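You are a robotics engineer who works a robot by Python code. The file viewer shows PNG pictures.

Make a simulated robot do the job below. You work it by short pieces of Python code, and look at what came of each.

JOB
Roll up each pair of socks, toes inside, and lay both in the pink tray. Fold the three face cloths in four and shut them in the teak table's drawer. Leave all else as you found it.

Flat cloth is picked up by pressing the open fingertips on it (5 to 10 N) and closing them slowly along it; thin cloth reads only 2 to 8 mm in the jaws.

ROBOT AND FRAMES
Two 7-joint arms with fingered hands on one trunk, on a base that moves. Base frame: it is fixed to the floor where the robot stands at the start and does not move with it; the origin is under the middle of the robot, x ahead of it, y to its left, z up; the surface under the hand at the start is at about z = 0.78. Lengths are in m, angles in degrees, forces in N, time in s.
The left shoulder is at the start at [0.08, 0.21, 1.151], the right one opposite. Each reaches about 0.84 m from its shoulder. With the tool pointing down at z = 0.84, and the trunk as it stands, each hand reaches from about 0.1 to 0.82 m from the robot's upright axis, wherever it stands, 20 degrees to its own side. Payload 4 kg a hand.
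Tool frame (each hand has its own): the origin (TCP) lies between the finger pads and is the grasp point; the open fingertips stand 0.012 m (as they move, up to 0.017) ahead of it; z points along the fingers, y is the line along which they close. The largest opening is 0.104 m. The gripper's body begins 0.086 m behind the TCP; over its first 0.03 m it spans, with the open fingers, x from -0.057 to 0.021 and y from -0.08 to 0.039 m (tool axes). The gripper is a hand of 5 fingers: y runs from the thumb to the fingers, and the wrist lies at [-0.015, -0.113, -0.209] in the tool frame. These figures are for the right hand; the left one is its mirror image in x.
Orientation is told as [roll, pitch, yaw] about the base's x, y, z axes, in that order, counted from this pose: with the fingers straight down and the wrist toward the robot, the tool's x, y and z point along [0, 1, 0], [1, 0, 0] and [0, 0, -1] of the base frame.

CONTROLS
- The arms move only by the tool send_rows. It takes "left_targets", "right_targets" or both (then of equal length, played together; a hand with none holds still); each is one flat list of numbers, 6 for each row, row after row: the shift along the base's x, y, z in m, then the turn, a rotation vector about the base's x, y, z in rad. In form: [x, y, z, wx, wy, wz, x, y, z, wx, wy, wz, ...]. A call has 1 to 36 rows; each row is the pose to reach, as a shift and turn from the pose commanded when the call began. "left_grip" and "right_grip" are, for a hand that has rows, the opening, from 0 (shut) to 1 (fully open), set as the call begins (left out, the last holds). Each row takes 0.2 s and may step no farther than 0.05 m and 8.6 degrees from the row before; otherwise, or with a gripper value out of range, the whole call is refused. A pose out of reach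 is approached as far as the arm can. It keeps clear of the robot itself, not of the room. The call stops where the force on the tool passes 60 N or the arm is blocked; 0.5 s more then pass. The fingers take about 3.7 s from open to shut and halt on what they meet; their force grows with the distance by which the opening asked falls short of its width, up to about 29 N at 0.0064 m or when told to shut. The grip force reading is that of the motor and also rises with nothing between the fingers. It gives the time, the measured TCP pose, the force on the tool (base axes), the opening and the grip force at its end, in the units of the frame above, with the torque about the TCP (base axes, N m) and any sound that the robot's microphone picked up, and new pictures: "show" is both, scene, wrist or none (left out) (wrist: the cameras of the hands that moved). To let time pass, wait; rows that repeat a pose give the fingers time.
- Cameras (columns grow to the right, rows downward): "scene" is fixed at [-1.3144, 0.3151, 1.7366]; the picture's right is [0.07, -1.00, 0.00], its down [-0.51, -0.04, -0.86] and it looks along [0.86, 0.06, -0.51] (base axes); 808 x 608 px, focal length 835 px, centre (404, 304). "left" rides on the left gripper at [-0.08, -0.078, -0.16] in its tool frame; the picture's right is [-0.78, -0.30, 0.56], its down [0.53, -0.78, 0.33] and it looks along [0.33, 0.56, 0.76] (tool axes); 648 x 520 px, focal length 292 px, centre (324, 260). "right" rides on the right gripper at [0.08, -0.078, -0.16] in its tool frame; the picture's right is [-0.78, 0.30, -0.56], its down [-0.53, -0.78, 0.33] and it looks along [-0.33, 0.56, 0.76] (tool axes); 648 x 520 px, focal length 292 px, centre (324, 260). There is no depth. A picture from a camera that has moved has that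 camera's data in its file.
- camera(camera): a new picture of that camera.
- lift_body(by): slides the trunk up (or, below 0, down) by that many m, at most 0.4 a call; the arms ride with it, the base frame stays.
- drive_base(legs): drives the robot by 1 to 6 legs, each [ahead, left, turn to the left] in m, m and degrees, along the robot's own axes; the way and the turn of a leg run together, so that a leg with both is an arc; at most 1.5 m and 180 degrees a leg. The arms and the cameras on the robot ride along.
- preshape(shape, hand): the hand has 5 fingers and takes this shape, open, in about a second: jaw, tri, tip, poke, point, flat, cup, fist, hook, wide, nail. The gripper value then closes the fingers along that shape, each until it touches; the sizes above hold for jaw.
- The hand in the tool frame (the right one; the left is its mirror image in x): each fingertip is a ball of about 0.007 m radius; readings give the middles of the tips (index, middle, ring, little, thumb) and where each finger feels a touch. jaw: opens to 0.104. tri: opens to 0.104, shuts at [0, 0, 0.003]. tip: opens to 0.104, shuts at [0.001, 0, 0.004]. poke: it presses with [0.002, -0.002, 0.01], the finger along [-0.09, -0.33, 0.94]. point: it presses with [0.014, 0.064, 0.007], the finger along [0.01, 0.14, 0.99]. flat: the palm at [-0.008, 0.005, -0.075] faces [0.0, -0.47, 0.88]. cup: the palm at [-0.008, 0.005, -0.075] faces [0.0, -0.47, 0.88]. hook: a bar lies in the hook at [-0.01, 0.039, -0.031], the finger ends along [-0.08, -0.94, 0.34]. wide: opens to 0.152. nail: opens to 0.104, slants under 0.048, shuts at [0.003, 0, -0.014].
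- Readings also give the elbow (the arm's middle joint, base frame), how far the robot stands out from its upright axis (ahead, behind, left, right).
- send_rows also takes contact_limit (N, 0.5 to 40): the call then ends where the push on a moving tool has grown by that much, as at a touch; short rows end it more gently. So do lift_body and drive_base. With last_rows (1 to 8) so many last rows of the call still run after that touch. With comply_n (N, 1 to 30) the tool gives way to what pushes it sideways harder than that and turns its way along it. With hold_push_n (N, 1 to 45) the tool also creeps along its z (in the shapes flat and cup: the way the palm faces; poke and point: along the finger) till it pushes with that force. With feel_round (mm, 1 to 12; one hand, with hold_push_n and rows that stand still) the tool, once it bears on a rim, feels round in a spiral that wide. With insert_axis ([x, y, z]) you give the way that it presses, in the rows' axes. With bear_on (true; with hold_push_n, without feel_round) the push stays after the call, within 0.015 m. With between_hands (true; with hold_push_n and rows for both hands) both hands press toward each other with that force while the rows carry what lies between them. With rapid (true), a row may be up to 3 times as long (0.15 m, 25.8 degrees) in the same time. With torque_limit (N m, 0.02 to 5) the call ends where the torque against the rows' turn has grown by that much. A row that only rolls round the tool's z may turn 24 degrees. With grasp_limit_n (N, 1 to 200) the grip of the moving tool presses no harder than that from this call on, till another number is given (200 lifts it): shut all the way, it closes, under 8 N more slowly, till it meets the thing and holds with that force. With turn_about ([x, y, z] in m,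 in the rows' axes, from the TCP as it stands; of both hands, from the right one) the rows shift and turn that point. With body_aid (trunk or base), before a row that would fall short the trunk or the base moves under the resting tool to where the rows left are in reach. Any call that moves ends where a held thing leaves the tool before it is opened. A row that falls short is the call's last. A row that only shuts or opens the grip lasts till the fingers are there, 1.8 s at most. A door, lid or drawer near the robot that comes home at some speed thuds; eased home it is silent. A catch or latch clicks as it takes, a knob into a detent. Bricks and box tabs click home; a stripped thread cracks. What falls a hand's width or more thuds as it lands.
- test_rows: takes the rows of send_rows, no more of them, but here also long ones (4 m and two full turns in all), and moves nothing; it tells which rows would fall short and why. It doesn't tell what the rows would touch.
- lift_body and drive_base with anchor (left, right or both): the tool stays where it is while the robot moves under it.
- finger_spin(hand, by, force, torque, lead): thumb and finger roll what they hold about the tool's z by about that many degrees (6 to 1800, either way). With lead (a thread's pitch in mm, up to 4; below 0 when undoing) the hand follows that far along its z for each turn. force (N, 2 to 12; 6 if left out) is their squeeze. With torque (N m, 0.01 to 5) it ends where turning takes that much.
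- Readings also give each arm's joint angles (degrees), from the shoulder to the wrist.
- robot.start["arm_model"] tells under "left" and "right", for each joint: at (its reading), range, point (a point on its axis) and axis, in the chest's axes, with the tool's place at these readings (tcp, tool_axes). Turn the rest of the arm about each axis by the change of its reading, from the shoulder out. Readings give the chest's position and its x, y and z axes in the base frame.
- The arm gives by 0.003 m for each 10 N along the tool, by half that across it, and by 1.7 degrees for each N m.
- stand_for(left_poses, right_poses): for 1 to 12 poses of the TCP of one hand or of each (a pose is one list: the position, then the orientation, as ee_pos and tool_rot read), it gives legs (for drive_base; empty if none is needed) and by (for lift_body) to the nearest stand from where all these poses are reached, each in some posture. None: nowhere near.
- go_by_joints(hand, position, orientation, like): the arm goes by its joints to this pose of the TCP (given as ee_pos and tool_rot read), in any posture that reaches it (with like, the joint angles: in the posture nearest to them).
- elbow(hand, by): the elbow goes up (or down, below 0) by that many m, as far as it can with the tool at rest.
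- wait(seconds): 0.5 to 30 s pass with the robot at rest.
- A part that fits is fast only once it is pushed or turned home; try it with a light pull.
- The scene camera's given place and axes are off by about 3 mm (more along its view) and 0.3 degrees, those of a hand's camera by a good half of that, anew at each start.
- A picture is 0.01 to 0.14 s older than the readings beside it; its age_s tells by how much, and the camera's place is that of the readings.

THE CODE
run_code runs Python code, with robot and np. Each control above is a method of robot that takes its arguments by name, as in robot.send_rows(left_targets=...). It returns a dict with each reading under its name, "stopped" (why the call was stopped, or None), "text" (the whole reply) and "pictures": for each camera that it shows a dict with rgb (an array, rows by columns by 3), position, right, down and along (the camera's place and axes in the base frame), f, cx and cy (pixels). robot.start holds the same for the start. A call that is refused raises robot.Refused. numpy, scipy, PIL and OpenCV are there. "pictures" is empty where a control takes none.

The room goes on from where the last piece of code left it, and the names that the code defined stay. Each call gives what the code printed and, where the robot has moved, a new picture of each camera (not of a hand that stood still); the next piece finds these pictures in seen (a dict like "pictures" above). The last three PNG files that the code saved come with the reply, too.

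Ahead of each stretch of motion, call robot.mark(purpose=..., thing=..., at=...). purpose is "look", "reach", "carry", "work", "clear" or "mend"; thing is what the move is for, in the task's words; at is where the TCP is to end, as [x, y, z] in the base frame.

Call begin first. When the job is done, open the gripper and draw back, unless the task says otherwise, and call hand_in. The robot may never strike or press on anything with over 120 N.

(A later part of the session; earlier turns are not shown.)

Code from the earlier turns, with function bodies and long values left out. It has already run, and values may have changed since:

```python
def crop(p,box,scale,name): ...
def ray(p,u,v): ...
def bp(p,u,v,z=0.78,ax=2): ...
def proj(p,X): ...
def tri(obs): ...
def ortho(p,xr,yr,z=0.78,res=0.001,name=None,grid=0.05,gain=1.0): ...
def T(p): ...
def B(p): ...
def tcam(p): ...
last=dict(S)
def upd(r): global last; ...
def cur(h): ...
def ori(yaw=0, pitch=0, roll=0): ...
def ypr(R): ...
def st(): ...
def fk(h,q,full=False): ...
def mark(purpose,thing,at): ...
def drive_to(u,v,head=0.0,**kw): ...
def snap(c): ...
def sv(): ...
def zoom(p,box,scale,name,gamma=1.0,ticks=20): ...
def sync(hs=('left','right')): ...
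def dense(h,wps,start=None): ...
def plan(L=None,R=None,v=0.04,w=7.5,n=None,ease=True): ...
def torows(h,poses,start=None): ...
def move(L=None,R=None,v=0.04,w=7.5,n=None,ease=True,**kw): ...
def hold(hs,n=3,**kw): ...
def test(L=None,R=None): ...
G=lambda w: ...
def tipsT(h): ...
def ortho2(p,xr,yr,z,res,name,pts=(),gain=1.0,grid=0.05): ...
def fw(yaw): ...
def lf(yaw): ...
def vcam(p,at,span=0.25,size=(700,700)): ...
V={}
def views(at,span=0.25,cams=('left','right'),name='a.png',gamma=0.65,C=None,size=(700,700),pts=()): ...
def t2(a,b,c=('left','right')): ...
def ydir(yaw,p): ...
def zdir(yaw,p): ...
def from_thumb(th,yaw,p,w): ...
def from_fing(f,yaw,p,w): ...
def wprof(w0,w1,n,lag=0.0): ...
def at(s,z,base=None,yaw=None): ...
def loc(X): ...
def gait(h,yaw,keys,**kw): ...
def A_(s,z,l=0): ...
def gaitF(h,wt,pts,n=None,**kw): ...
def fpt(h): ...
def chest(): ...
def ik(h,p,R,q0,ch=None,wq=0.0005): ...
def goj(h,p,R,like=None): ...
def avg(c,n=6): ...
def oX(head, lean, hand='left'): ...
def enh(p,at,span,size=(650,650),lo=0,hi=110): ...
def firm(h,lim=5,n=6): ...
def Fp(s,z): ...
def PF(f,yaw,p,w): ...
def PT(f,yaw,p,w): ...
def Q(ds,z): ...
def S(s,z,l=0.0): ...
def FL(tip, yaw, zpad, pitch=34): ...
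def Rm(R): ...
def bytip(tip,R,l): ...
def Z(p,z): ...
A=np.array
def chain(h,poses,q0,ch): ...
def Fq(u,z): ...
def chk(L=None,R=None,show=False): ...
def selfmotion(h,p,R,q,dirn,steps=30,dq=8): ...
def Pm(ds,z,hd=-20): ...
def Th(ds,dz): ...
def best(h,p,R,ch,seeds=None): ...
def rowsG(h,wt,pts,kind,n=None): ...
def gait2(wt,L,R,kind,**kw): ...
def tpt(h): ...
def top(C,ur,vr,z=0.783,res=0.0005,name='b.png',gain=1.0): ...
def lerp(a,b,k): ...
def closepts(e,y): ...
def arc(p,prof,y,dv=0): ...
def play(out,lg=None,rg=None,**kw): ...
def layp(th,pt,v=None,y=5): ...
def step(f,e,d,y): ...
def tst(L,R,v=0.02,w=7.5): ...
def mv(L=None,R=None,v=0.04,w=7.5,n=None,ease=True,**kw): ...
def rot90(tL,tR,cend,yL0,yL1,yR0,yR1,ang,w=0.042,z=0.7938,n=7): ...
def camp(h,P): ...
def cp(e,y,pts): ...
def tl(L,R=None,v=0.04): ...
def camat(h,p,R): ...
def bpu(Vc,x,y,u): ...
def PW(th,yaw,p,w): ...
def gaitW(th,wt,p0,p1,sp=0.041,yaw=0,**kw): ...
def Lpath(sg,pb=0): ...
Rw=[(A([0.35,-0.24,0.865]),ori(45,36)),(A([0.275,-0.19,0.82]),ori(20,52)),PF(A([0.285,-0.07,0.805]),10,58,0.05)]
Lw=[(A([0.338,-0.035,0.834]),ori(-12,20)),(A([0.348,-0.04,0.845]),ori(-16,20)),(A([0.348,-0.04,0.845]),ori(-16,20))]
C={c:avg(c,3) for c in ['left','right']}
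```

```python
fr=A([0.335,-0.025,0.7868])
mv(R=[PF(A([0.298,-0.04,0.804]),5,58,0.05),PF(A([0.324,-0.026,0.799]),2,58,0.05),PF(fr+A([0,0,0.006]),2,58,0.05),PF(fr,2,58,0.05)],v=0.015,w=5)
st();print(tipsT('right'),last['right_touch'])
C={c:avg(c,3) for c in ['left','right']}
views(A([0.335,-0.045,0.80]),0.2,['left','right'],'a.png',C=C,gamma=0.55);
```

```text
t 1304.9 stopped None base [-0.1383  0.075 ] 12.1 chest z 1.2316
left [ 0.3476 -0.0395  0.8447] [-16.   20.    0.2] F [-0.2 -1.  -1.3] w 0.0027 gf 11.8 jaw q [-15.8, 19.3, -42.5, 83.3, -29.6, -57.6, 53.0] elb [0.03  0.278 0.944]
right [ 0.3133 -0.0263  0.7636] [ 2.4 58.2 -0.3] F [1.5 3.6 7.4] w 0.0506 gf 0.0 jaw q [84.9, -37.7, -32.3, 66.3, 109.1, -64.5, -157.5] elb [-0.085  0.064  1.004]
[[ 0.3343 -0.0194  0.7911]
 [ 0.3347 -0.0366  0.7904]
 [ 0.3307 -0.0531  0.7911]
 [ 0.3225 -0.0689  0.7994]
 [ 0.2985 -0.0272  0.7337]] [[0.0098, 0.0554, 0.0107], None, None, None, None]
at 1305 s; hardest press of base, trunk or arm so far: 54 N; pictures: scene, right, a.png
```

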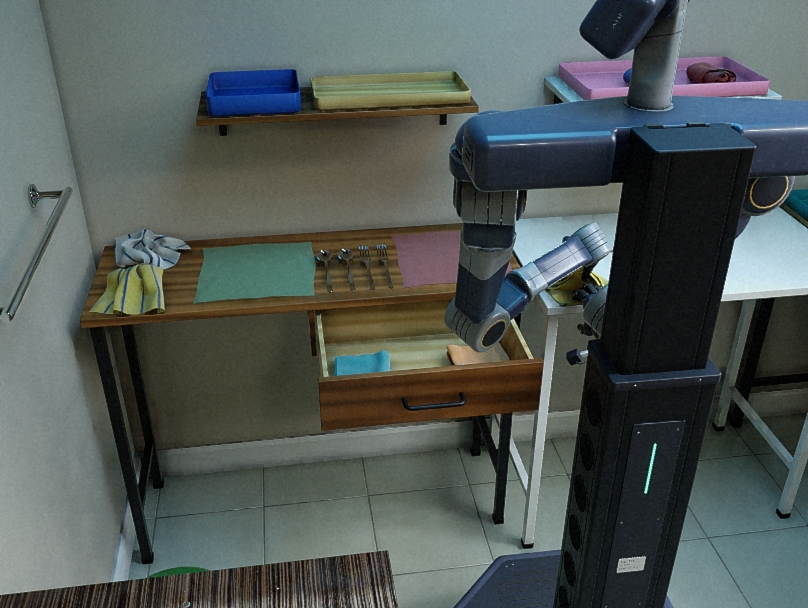

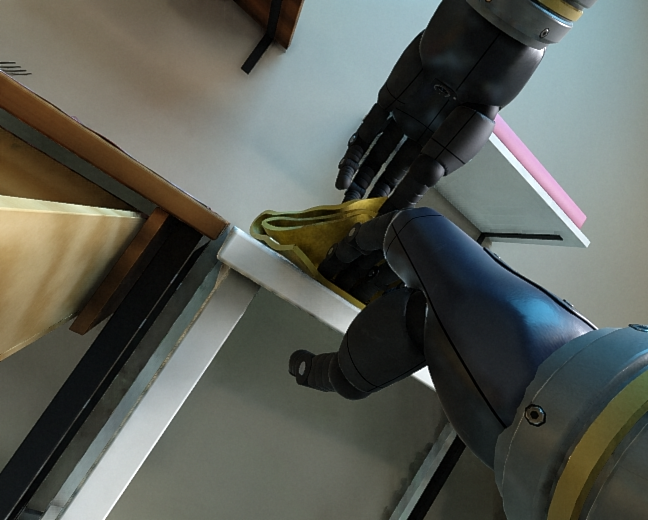

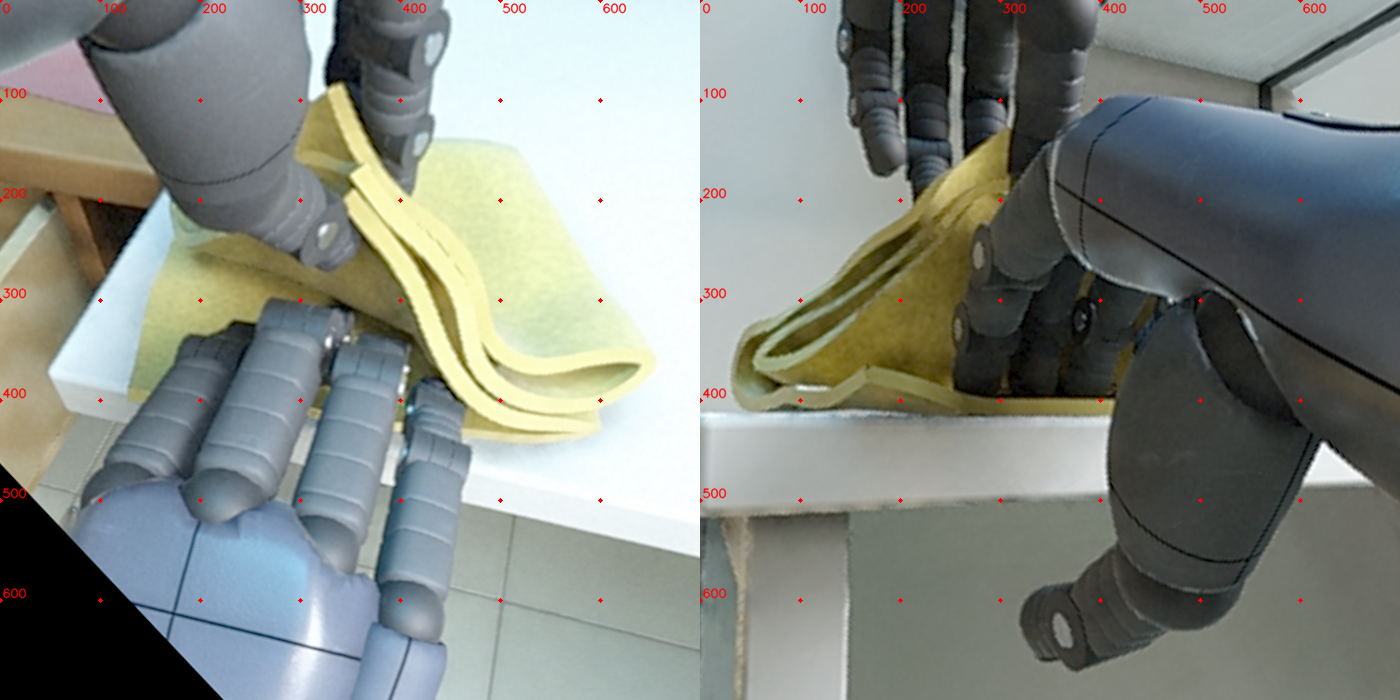

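```python
mark('work','yellow face cloth, bring corners over the bottom corner',A([0.345,-0.003,0.838]))
mv(L=[(A([0.348,-0.022,0.843]),ori(-14,20)),(A([0.346,-0.005,0.839]),ori(-12,20))],v=0.008,w=4,contact_limit=8)
st()
C={c:avg(c,3) for c in ['left','right']}
views(A([0.335,-0.04,0.80]),0.2,['left','right'],'a.png',C=C,gamma=0.55);
```

```text
t 1307.6 stopped None base [-0.1383  0.075 ] 12.1 chest z 1.2315
left [ 0.3463 -0.0057  0.8388] [-12.4  20.   -0.2] F [ 0.6 -1.8 -0.1] w 0.0027 gf 12.5 jaw q [-12.2, 14.1, -41.2, 87.1, -32.5, -56.7, 52.2] elb [0.005 0.289 0.937]
right [ 0.3139 -0.0261  0.7644] [ 2.6 58.5 -0.3] F [ 1.8  3.6 10.8] w 0.0504 gf 0.0 jaw q [85.0, -37.6, -32.5, 66.2, 109.2, -64.8, -157.6] elb [-0.084  0.064  1.004]
at 1308 s; hardest press of base, trunk or arm so far: 54 N; pictures: scene, left, a.png
```

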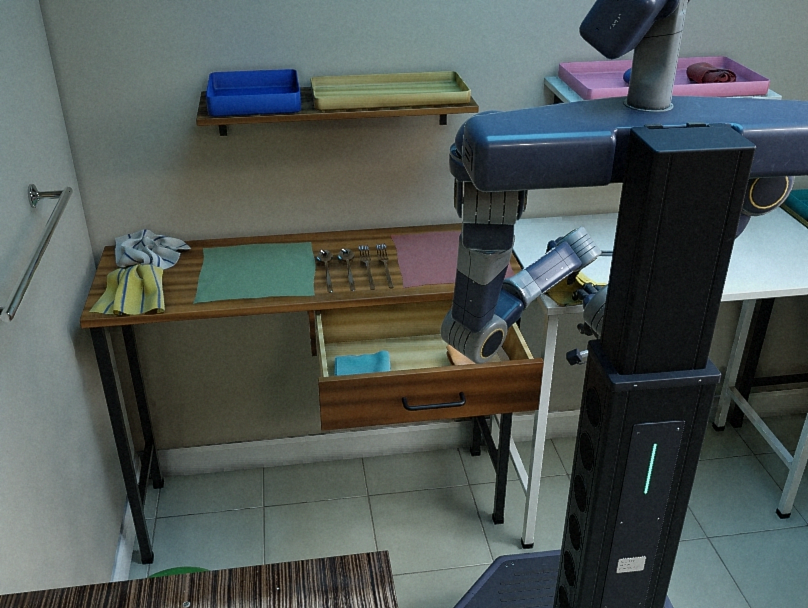

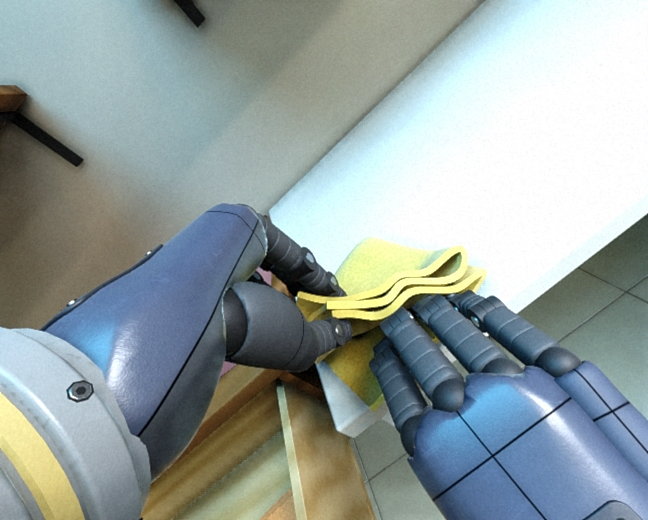

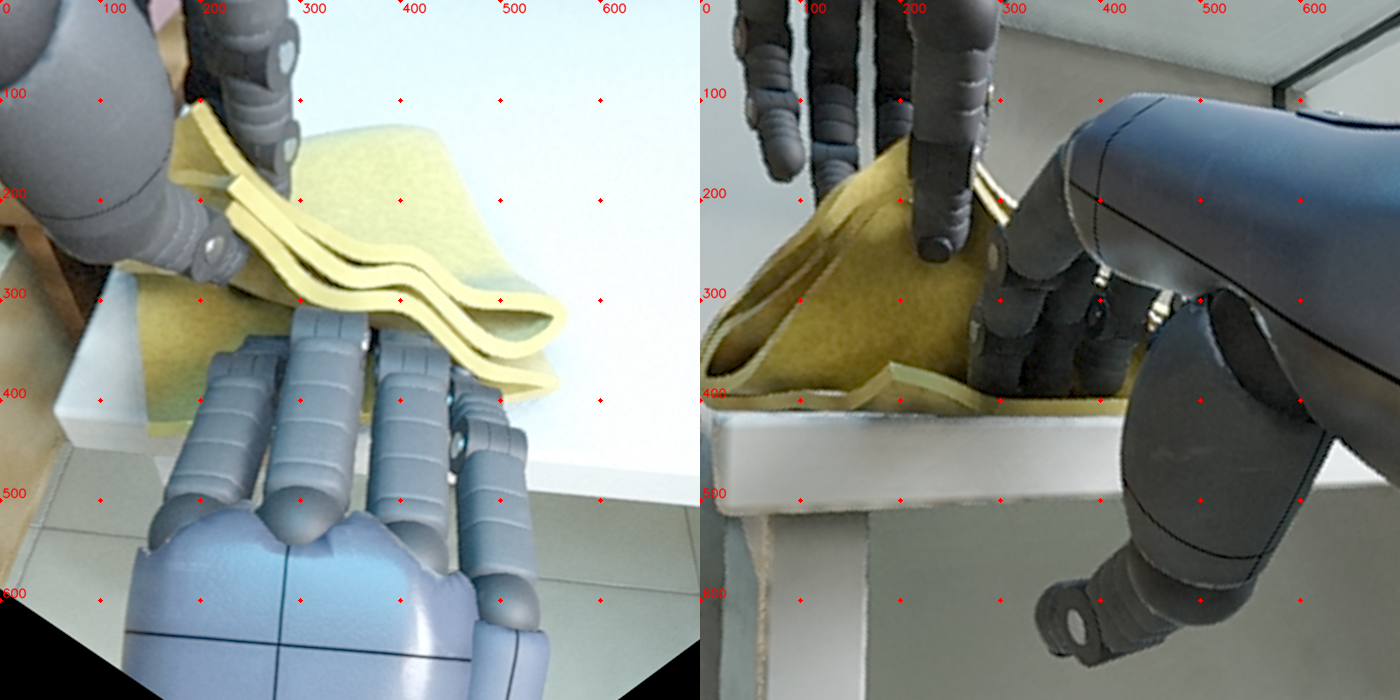

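```python
for z in [0.785,0.79,0.795,0.80]: print('crease',bp(V['left'],556,383,z))
for z in [0.80,0.81,0.82]: print('upper tube',bp(V['left'],563,315,z))
print('bottom corner',bp(V['left'],150,432,0.79))
print(tipsT('left'))
views(A([0.335,-0.085,0.795]),0.08,['left','right'],'b.png',C=C,gamma=0.7);
```

```text
crease [ 0.3418 -0.1017  0.785 ]
crease [ 0.338  -0.1004  0.79  ]
crease [ 0.3342 -0.0991  0.795 ]
crease [ 0.3304 -0.0978  0.8   ]
upper tube [ 0.3559 -0.1012  0.8   ]
upper tube [ 0.3467 -0.0984  0.81  ]
upper tube [ 0.3375 -0.0956  0.82  ]
bottom corner [0.3072 0.0127 0.79  ]
[[ 0.3544 -0.0151  0.8368]
 [ 0.3636  0.0016  0.8406]
 [ 0.3603  0.0202  0.8395]
 [ 0.3587  0.0343  0.8525]
 [ 0.3369 -0.0047  0.8314]]
at 1308 s; hardest press of base, trunk or arm so far: 54 N; pictures: b.png
```

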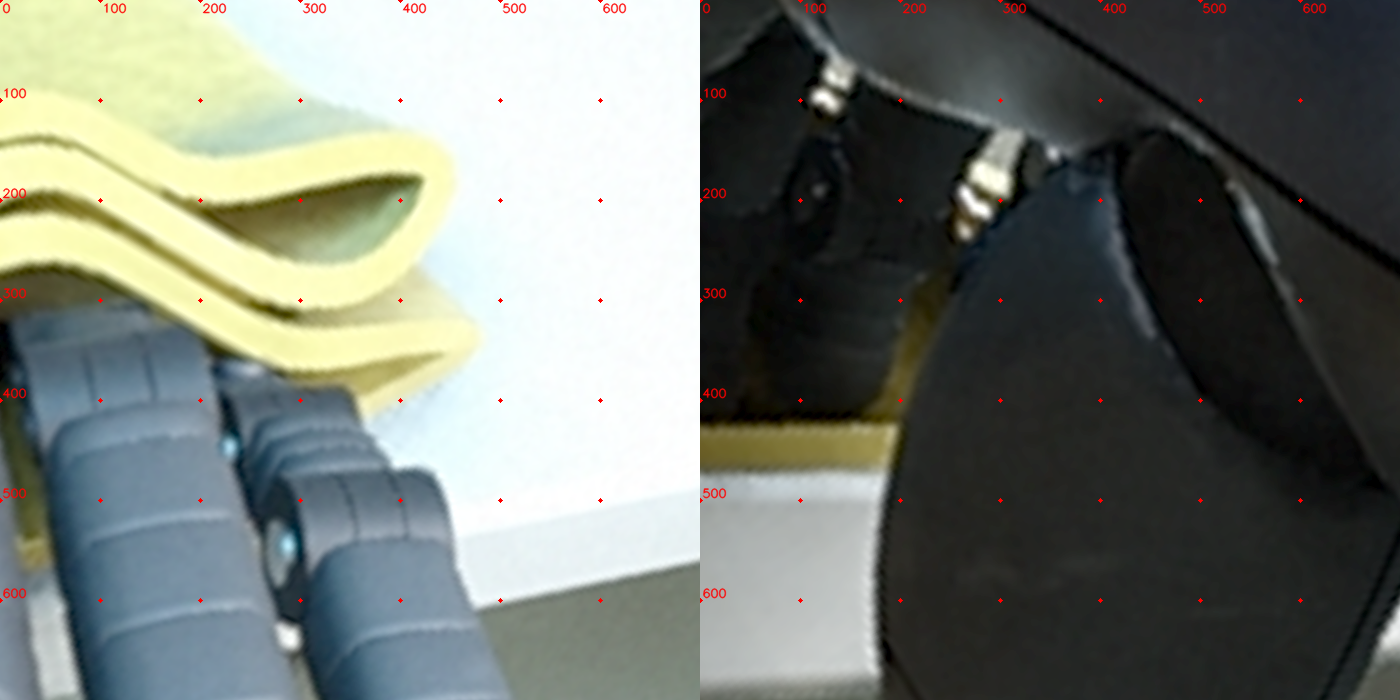

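```python
mark('clear','yellow face cloth',A([0.265,-0.075,0.78]))
mv(R=[PF(fr+A([-0.001,0,0.0075]),2,58,0.05),PF(A([0.318,-0.027,0.796]),2,58,0.05),PF(A([0.292,-0.04,0.80]),5,58,0.05),PF(A([0.28,-0.085,0.805]),10,57,0.05)],v=0.015,w=5)
C={c:avg(c,2) for c in ['left','right']}
views(A([0.335,-0.04,0.80]),0.2,['left','right'],'b.png',C=C,gamma=0.55)
yl=-24;fl=A([0.343,-0.002,0.7995])
mark('work','yellow face cloth, lay corners on the bottom corner',from_fing(fl,yl,3,0.005))
Lw=[PF(A([0.350,-0.005,0.826]),-18,16,0.005),PF(A([0.345,-0.003,0.812]),-22,9,0.005),PF(fl+A([0,0,0.004]),yl,4,0.005)]
Rw=[(A([0.275,-0.19,0.82]),ori(22,51)),(A([0.35,-0.24,0.865]),ori(48,35)),(A([0.425,-0.2,0.869]),ori(80,18))]
mv(L=Lw,R=Rw,v=0.03,w=7)
st();print(tipsT('left'))
C={c:avg(c,3) for c in ['left','right']}
views(A([0.34,-0.03,0.795]),0.2,['left','right'],'a.png',C=C,gamma=0.6);
```

```text
t 1314.9 stopped None base [-0.1383  0.075 ] 12.1 chest z 1.232
left [0.3344 0.0007 0.8073] [-23.9   3.9  -0.3] F [ 2.7 -2.8  1.3] w 0.0025 gf 11.6 jaw q [-7.6, 19.1, -39.8, 84.2, -5.4, -61.5, 27.5] elb [0.029 0.29  0.944]
right [ 0.4252 -0.2003  0.8685] [80.  17.9  0. ] F [-1.6  3.4  0.2] w 0.0496 gf 0.1 jaw q [34.7, 53.3, -25.3, 35.0, 74.0, -96.4, -99.9] elb [ 0.125 -0.271  1.038]
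[[ 0.3404 -0.0092  0.8025]
 [ 0.3528  0.0045  0.8048]
 [ 0.3519  0.0242  0.8063]
 [ 0.3579  0.036   0.8194]
 [ 0.3239  0.0042  0.8027]]
at 1315 s; hardest press of base, trunk or arm so far: 54 N; pictures: scene, right, left, b.png, a.png
```

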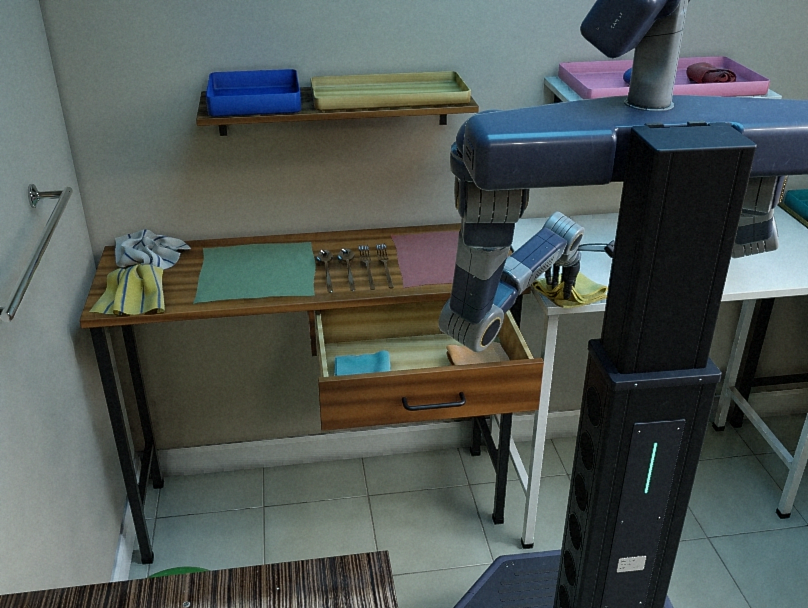

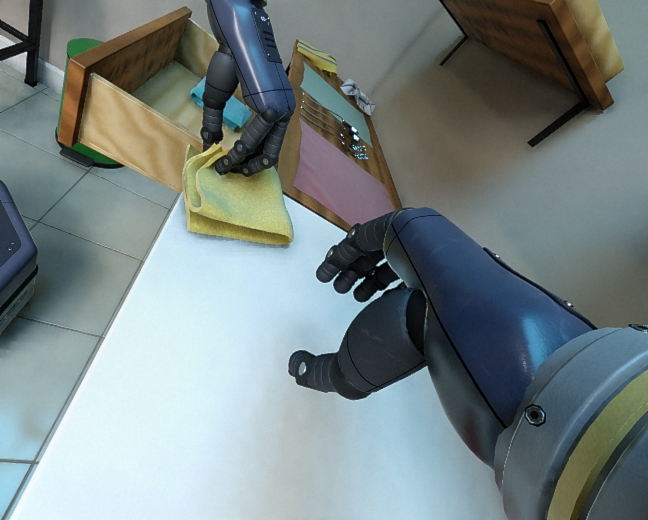

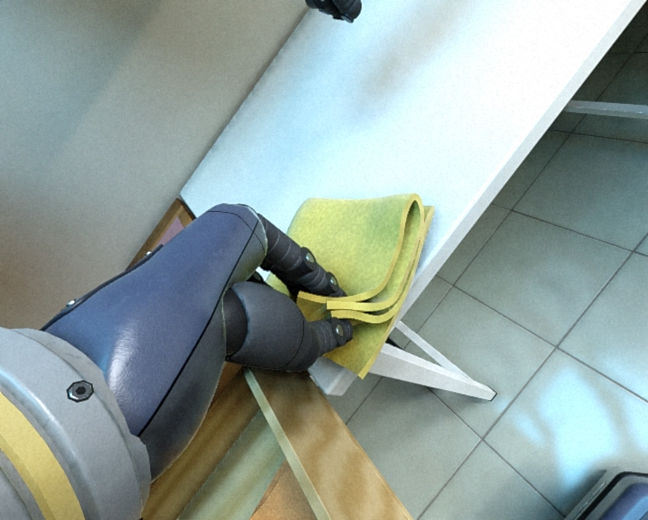

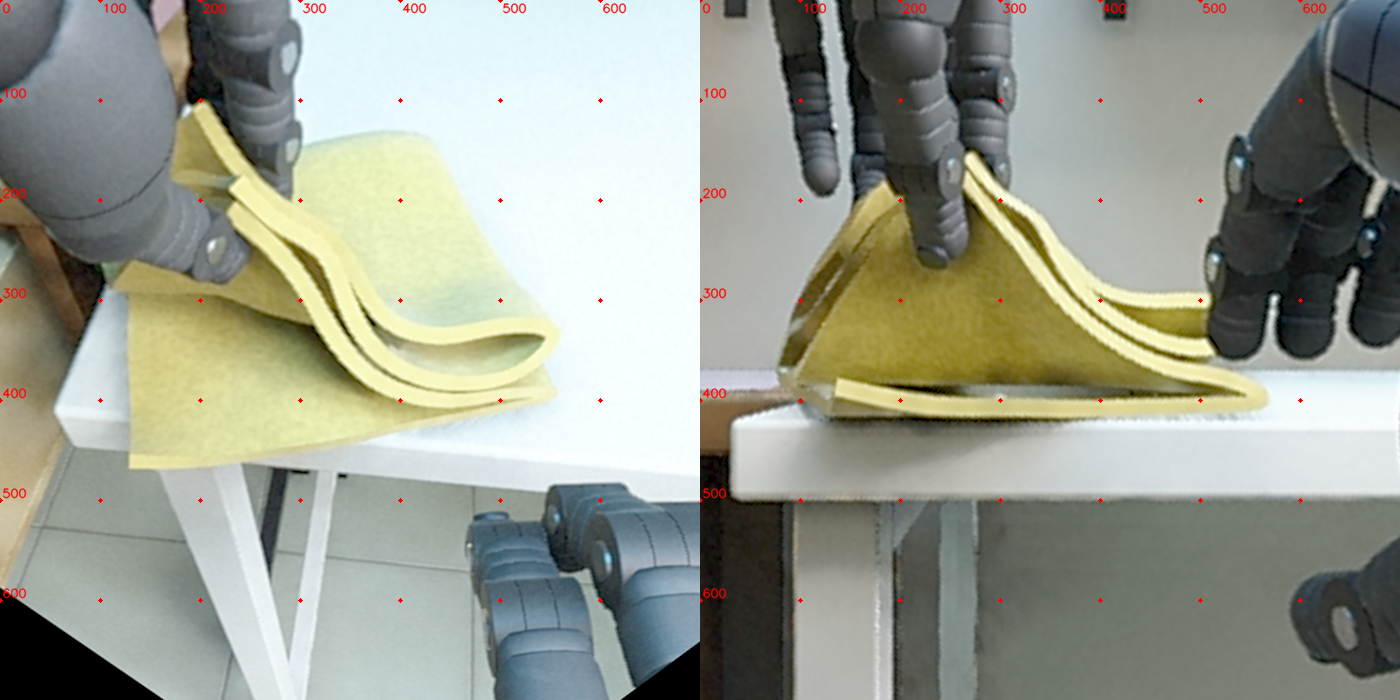

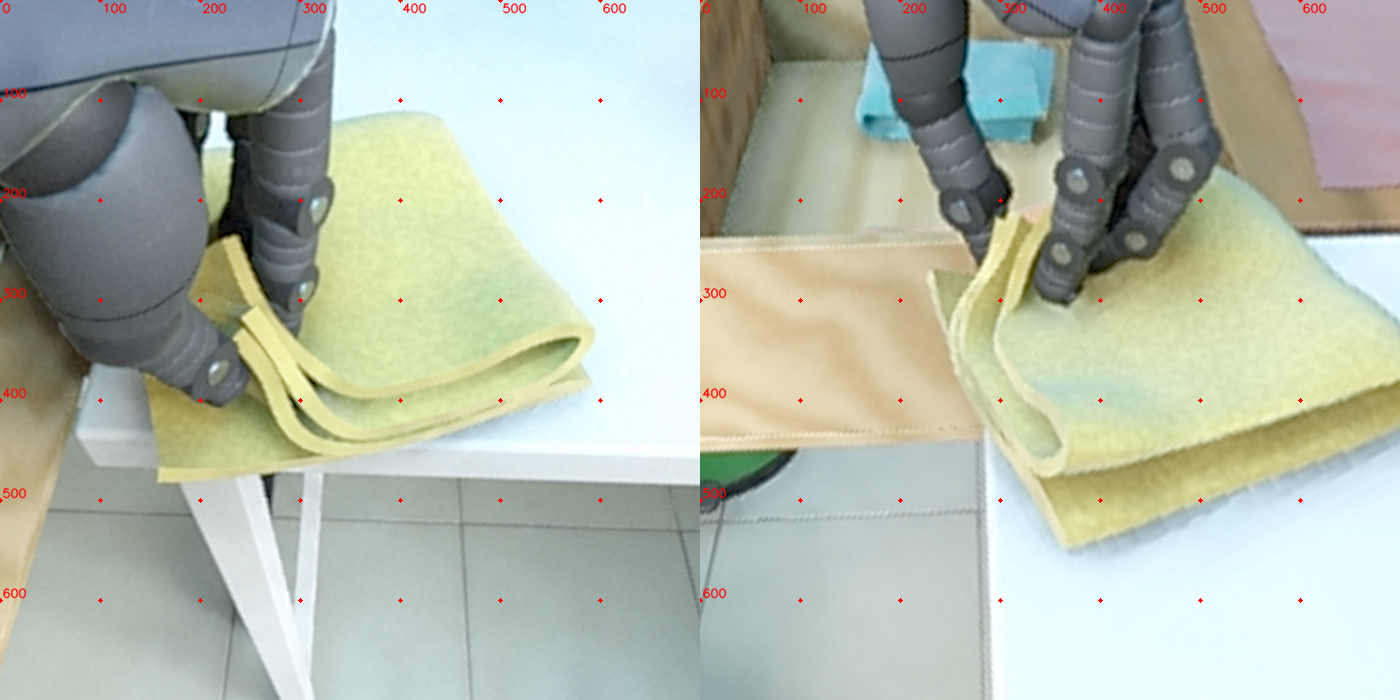

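```python
print('bottom',t2((160,478),(232,272)),'crease',t2((590,381),(368,547)),'upper tube',t2((594,336),(355,465)))
fl=A([0.340,0.001,0.7995])
mv(L=[PF(fl,yl,2,0.005)],v=0.012,w=5)
mark('clear','yellow face cloth',A([0.31,0.0,0.82]))
f=fpt('left');print(f)
gaitF('left',0.055,[(Z(f,0.7995),-2,yl),(Z(f,0.7995),-7,yl),(Z(f,0.7995),-9,yl)],grasp_limit_n=200)
st();print(tipsT('left'))
C={c:avg(c,3) for c in ['left','right']}
views(A([0.33,-0.025,0.795]),0.18,['left','right'],'a.png',C=C,gamma=0.6);
```

```text
[0.3028 0.019  0.7899] err 0.0025
[ 0.34   -0.1001  0.7859] err 0.0010
[ 0.3379 -0.0951  0.8088] err 0.0002
bottom [0.3028 0.019  0.7899] crease [ 0.34   -0.1001  0.7859] upper tube [ 0.3379 -0.0951  0.8088]
[0.3389 0.0015 0.7995]
t 1318.1 stopped None base [-0.1383  0.075 ] 12.1 chest z 1.232
left [0.3091 0.0134 0.8097] [-24.2  -8.8  -0.2] F [ 2.  -2.4  2.9] w 0.054 gf 0.0 jaw q [-9.2, 24.0, -38.3, 83.5, 3.4, -76.4, 24.7] elb [0.053 0.282 0.952]
right [ 0.4252 -0.2004  0.8686] [80.  17.9  0. ] F [-1.6  3.1  0.1] w 0.0496 gf 0.1 jaw q [34.7, 53.3, -25.3, 35.0, 74.0, -96.4, -99.9] elb [ 0.125 -0.271  1.038]
[[ 0.3364 -0.0051  0.8008]
 [ 0.3424  0.01    0.8005]
 [ 0.3506  0.0257  0.8046]
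 [ 0.361   0.0365  0.8154]
 [ 0.276   0.0283  0.8122]]
at 1318 s; hardest press of base, trunk or arm so far: 54 N; pictures: scene, left, a.png
```

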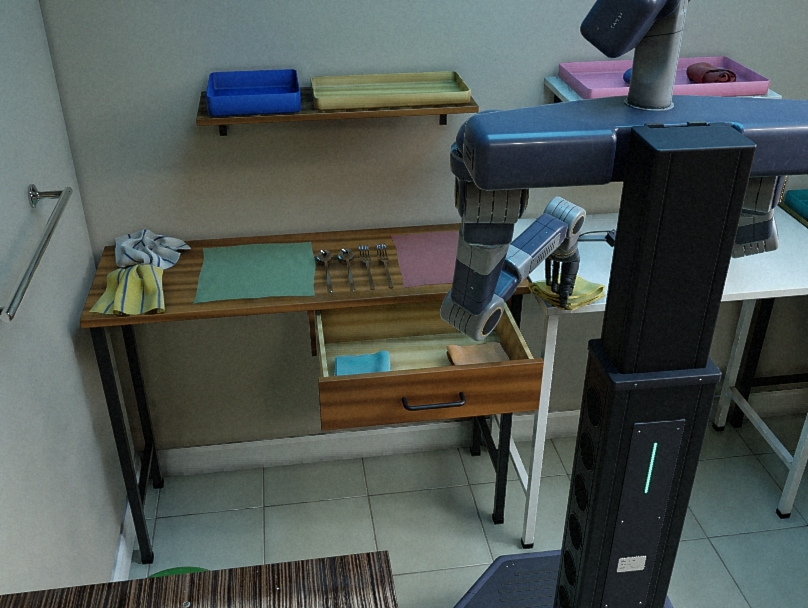

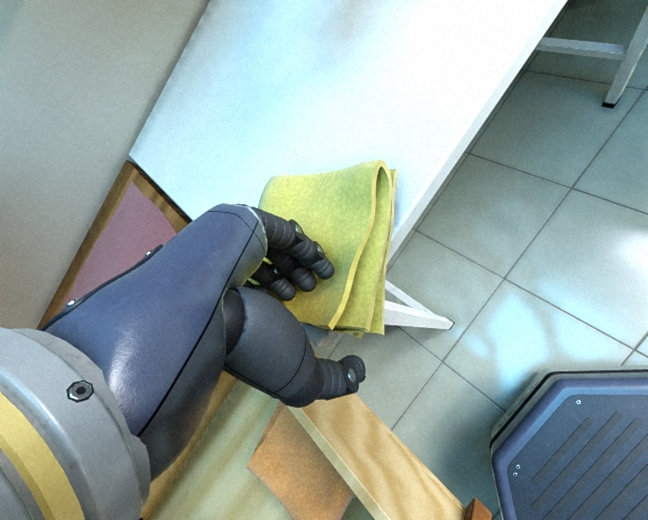

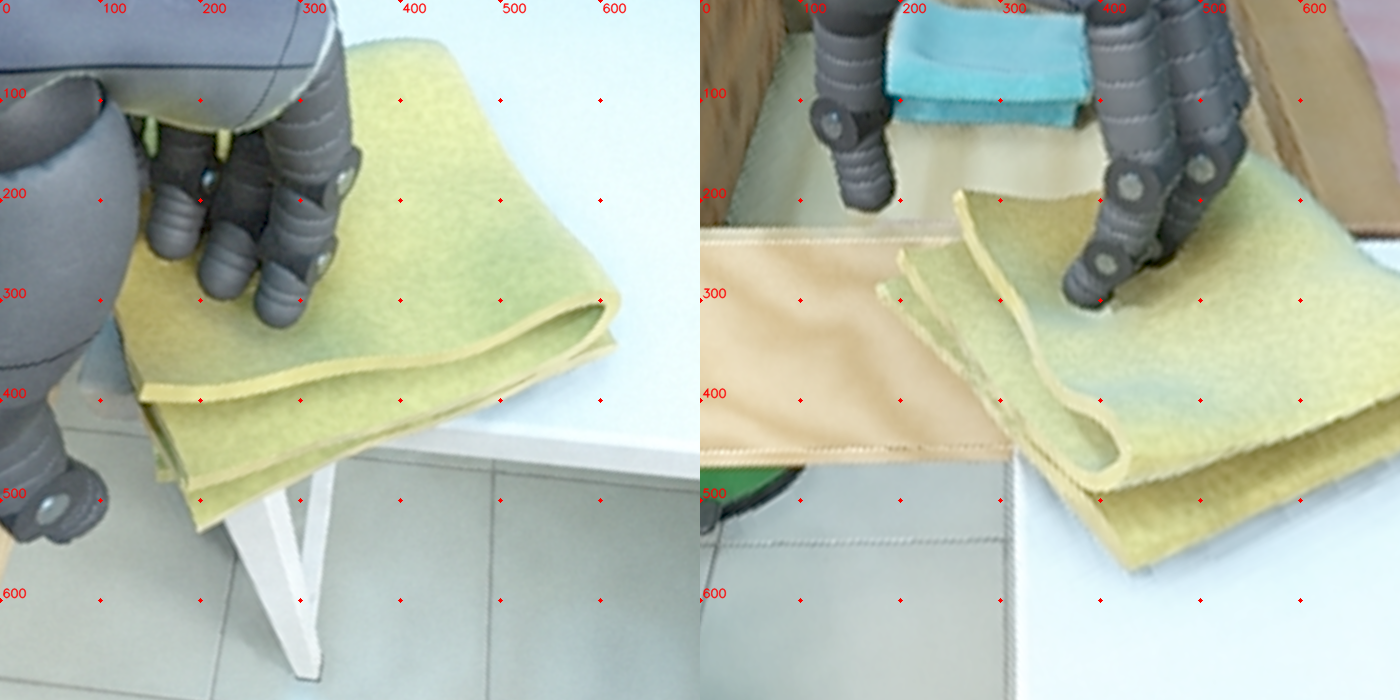

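```python
for n,a,b in [('top outer',(142,392),(260,195)),('top inner',(185,488),(202,254)),('lower inner',(198,530),(180,288)),('crease',(617,346),(432,568)),('upper tube',(618,298),(418,478))]:
    print(n,t2(a,b))
print('bottom',bp(V['left'],157,482,0.785))
top(C,(0.26,0.50),(-0.16,0.10),z=0.797,res=0.0004)
```

```text
[0.3046 0.0192 0.815 ] err 0.0017
top outer [0.3046 0.0192 0.815 ]
[0.2881 0.0079 0.803 ] err 0.0022
top inner [0.2881 0.0079 0.803 ]
[0.2816 0.005  0.7939] err 0.0023
lower inner [0.2816 0.005  0.7939]
[ 0.346  -0.0957  0.786 ] err 0.0009
crease [ 0.346  -0.0957  0.786 ]
[ 0.3443 -0.09    0.8084] err 0.0010
upper tube [ 0.3443 -0.09    0.8084]
bottom [0.2923 0.0188 0.785 ]
at 1318 s; hardest press of base, trunk or arm so far: 54 N; pictures: b.png
```

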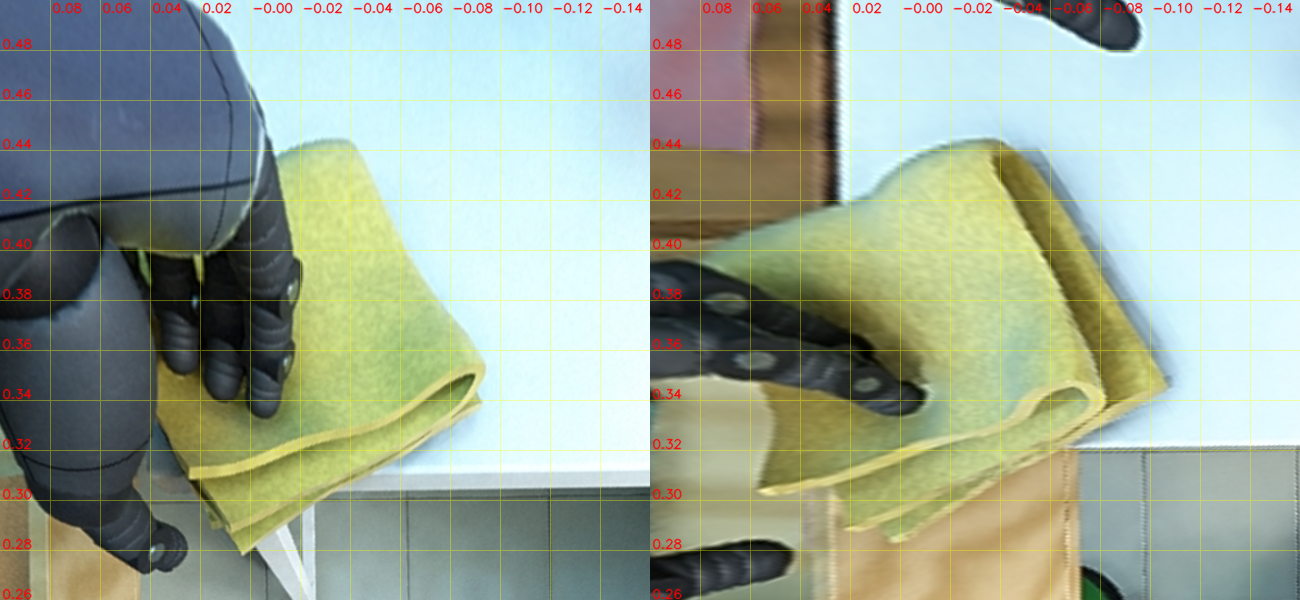

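```python
w=0.065
fa=A([0.3435,-0.017,0.7985]);fb=A([0.3225,-0.062,0.7988])
Lw=[PF(A([0.340,0.0,0.816]),-18,-6,0.06),PF(A([0.342,-0.01,0.822]),5,0,w),PF(Z(fa,0.815),24,14,w),PF(fa,26,22,w)]
Ld=[PF(lerp(fa,fb,0.5)+A([0.004,0,0]),13,32,w),PF(fb,0,46,w)]
tl(Lw+Ld,None,0.02);
```

```text
16 every row is in reach
left fingertips at the last pose, as now bent (base frame): [[0.326, 0.002, 0.794], [0.322, 0.018, 0.794], [0.316, 0.034, 0.797], [0.306, 0.047, 0.808], [0.276, -0.003, 0.745]]
at 1318 s; hardest press of base, trunk or arm so far: 54 N; pictures: scene
```

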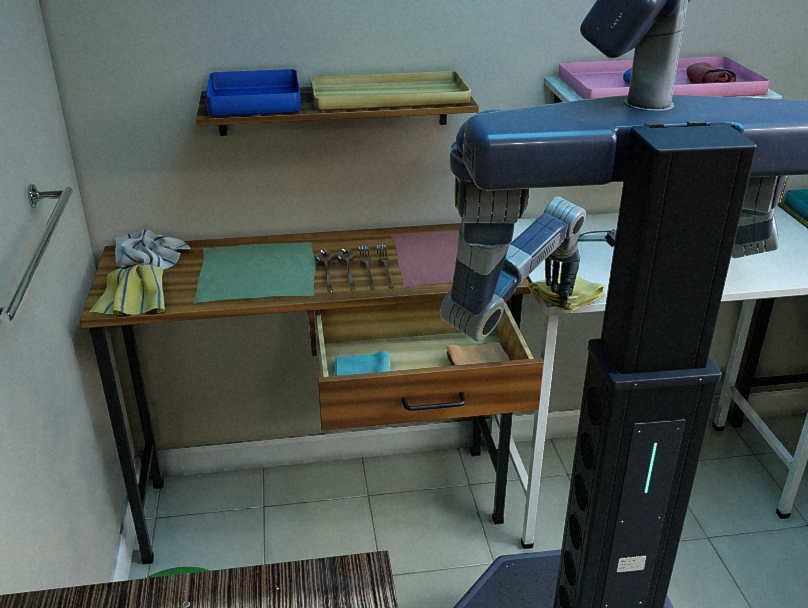

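```python
mark('reach','yellow face cloth',from_fing(fa,26,22,w))
mv(L=Lw,v=0.02,w=7,lg=G(w))
st();print(tipsT('left'))
C={c:avg(c,3) for c in ['left','right']}
views(A([0.34,-0.025,0.795]),0.18,['left','right'],'a.png',C=C,gamma=0.6);
```

```text
t 1321.0 stopped None base [-0.1383  0.075 ] 12.1 chest z 1.2319
left [ 0.3097 -0.0357  0.7885] [25.9 22.4 -0.2] F [-0.4 -1.9  4.4] w 0.0649 gf 0.1 jaw q [-42.3, 34.7, -43.5, 51.7, -34.2, -94.4, 105.5] elb [0.071 0.19  0.977]
right [ 0.4247 -0.1998  0.8686] [80.  17.9  0. ] F [-1.6  3.3  0. ] w 0.0496 gf 0.1 jaw q [34.7, 53.2, -25.3, 35.2, 74.0, -96.3, -99.8] elb [ 0.124 -0.27   1.038]
[[ 0.3472 -0.0248  0.8005]
 [ 0.3396 -0.0082  0.8003]
 [ 0.3321  0.0051  0.8043]
 [ 0.3223  0.017   0.8158]
 [ 0.2766 -0.0519  0.7696]]
at 1321 s; hardest press of base, trunk or arm so far: 54 N; pictures: scene, left, a.png
```

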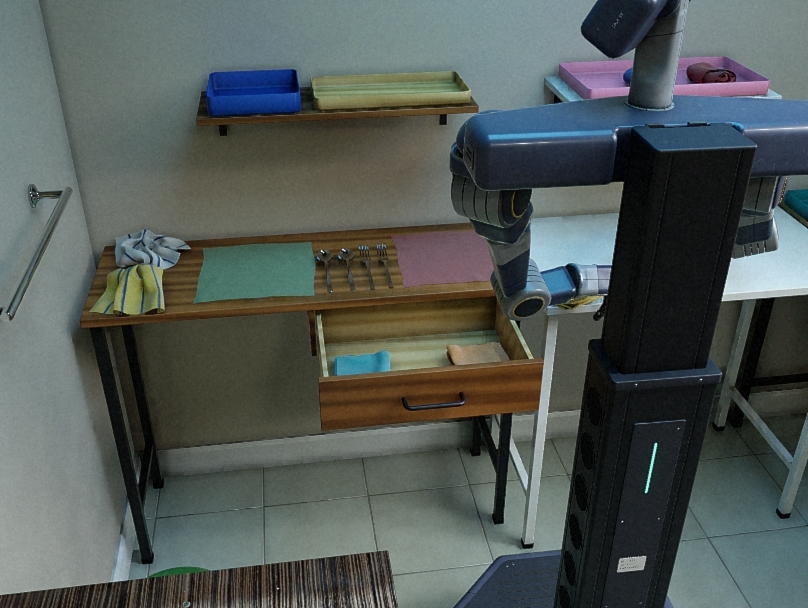

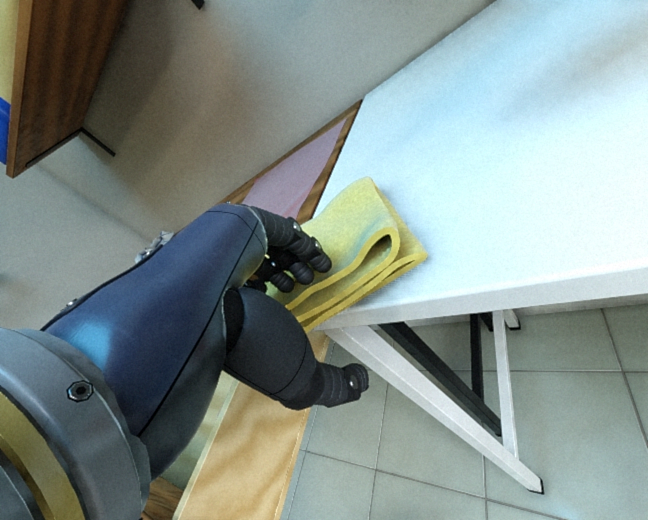

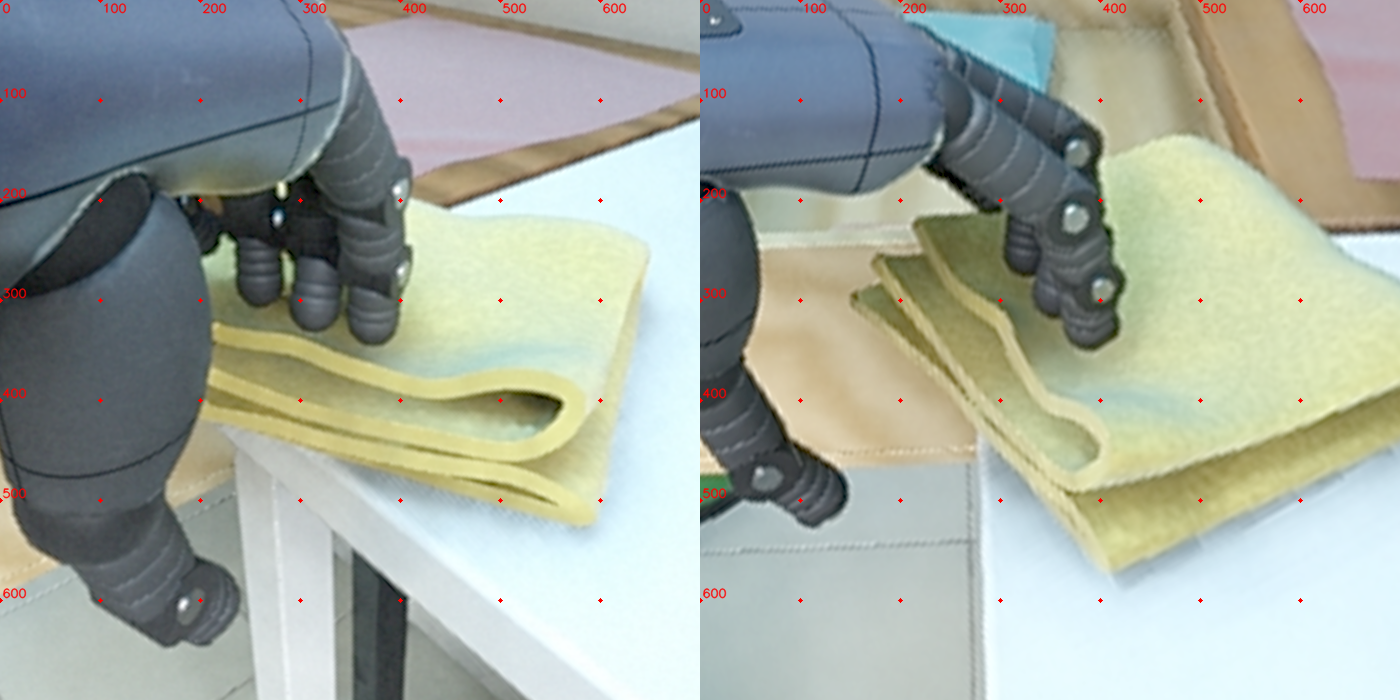

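```python
mark('work','yellow face cloth, draw edge over the table edge',from_fing(fb,0,46,w))
mv(L=Ld,v=0.012,w=4)
st();print(tipsT('left'))
C={c:avg(c,3) for c in ['left','right']}
views(A([0.325,-0.07,0.79]),0.18,['left','right'],'a.png',C=C,gamma=0.6);
```

```text
t 1323.9 stopped None base [-0.1383  0.075 ] 12.1 chest z 1.2319
left [ 0.2926 -0.0632  0.7737] [-0.1 46.1 -0.1] F [-0.3  0.3  3.8] w 0.0649 gf 0.0 jaw q [-37.7, 24.9, -61.4, 48.6, -61.5, -82.9, 116.3] elb [0.049 0.23  0.956]
right [ 0.4249 -0.1998  0.8687] [80.  17.9  0. ] F [-1.6  3.2  0. ] w 0.0496 gf 0.0 jaw q [34.7, 53.2, -25.3, 35.1, 74.0, -96.4, -99.8] elb [ 0.125 -0.27   1.038]
[[ 0.323  -0.0698  0.8002]
 [ 0.3235 -0.0516  0.8002]
 [ 0.3202 -0.0362  0.8028]
 [ 0.3131 -0.0213  0.8126]
 [ 0.2665 -0.0633  0.7416]]
at 1324 s; hardest press of base, trunk or arm so far: 54 N; pictures: scene, left, a.png
```

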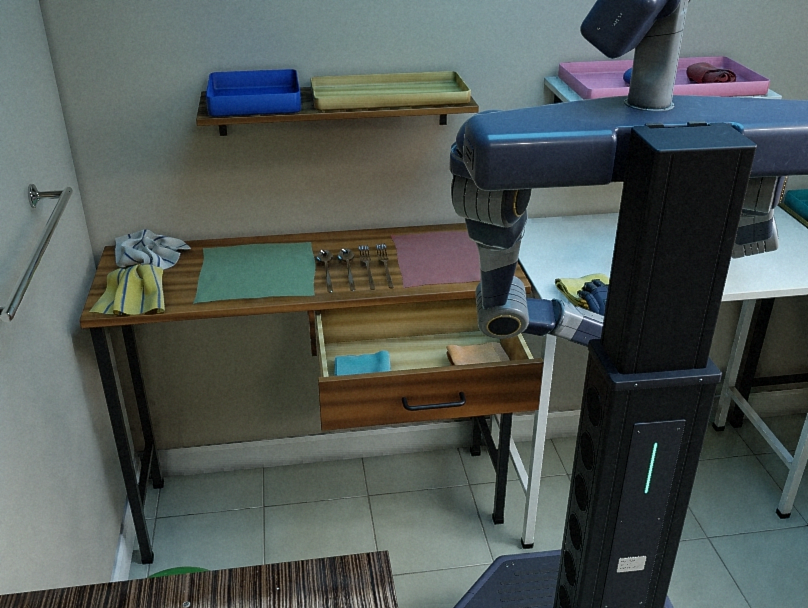

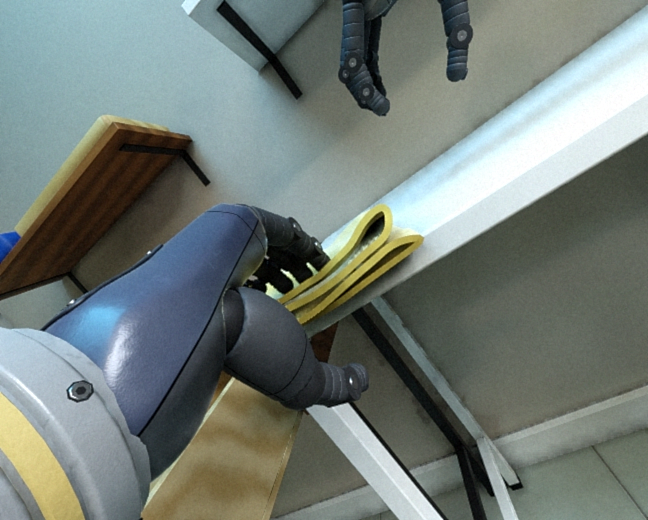

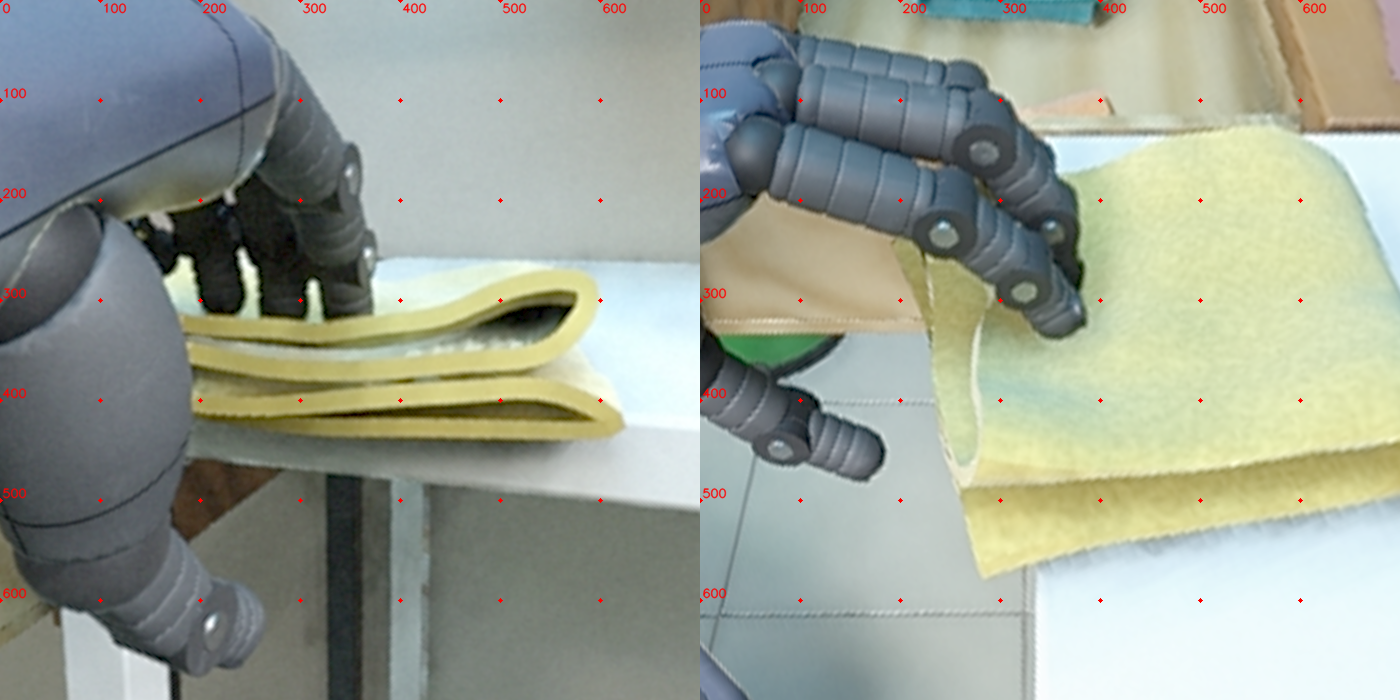

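```python
print('crease',t2((622,425),(285,577)),'upper',t2((597,285),(265,478)))
for x_,y_ in [(330,428),(250,425),(200,420)]:
    print([bpu(V['left'],x_,y_,u).round(4) for u in (0.29,0.30)])
for q in [(195,240),(228,335),(238,400),(260,485)]: print(bp(V['right'],*q,0.787),bp(V['right'],*q,0.797))
print('top outer edge',[bp(V['right'],*q,0.803) for q in [(292,295),(275,350),(280,400)]])
```

```text
[ 0.3106 -0.1372  0.7808] err 0.0009
[ 0.3074 -0.1321  0.81  ] err 0.0010
crease [ 0.3106 -0.1372  0.7808] upper [ 0.3074 -0.1321  0.81  ]
[array([ 0.29  , -0.0781,  0.7792]), array([ 0.3   , -0.0742,  0.7762])]
[array([ 0.29  , -0.0587,  0.7781]), array([ 0.3   , -0.0536,  0.775 ])]
[array([ 0.29  , -0.0459,  0.7781]), array([ 0.3  , -0.04 ,  0.775])]
[ 0.2799 -0.0178  0.787 ] [ 0.282  -0.0316  0.797 ]
[ 0.2927 -0.0605  0.787 ] [ 0.2943 -0.0723  0.797 ]
[ 0.2971 -0.0856  0.787 ] [ 0.2985 -0.0962  0.797 ]
[ 0.3042 -0.1142  0.787 ] [ 0.3052 -0.1235  0.797 ]
top outer edge [array([ 0.3103, -0.0637,  0.803 ]), array([ 0.3069, -0.085 ,  0.803 ]), array([ 0.3089, -0.1025,  0.803 ])]
at 1324 s; hardest press of base, trunk or arm so far: 54 N; pictures: none, as the robot has not moved
```

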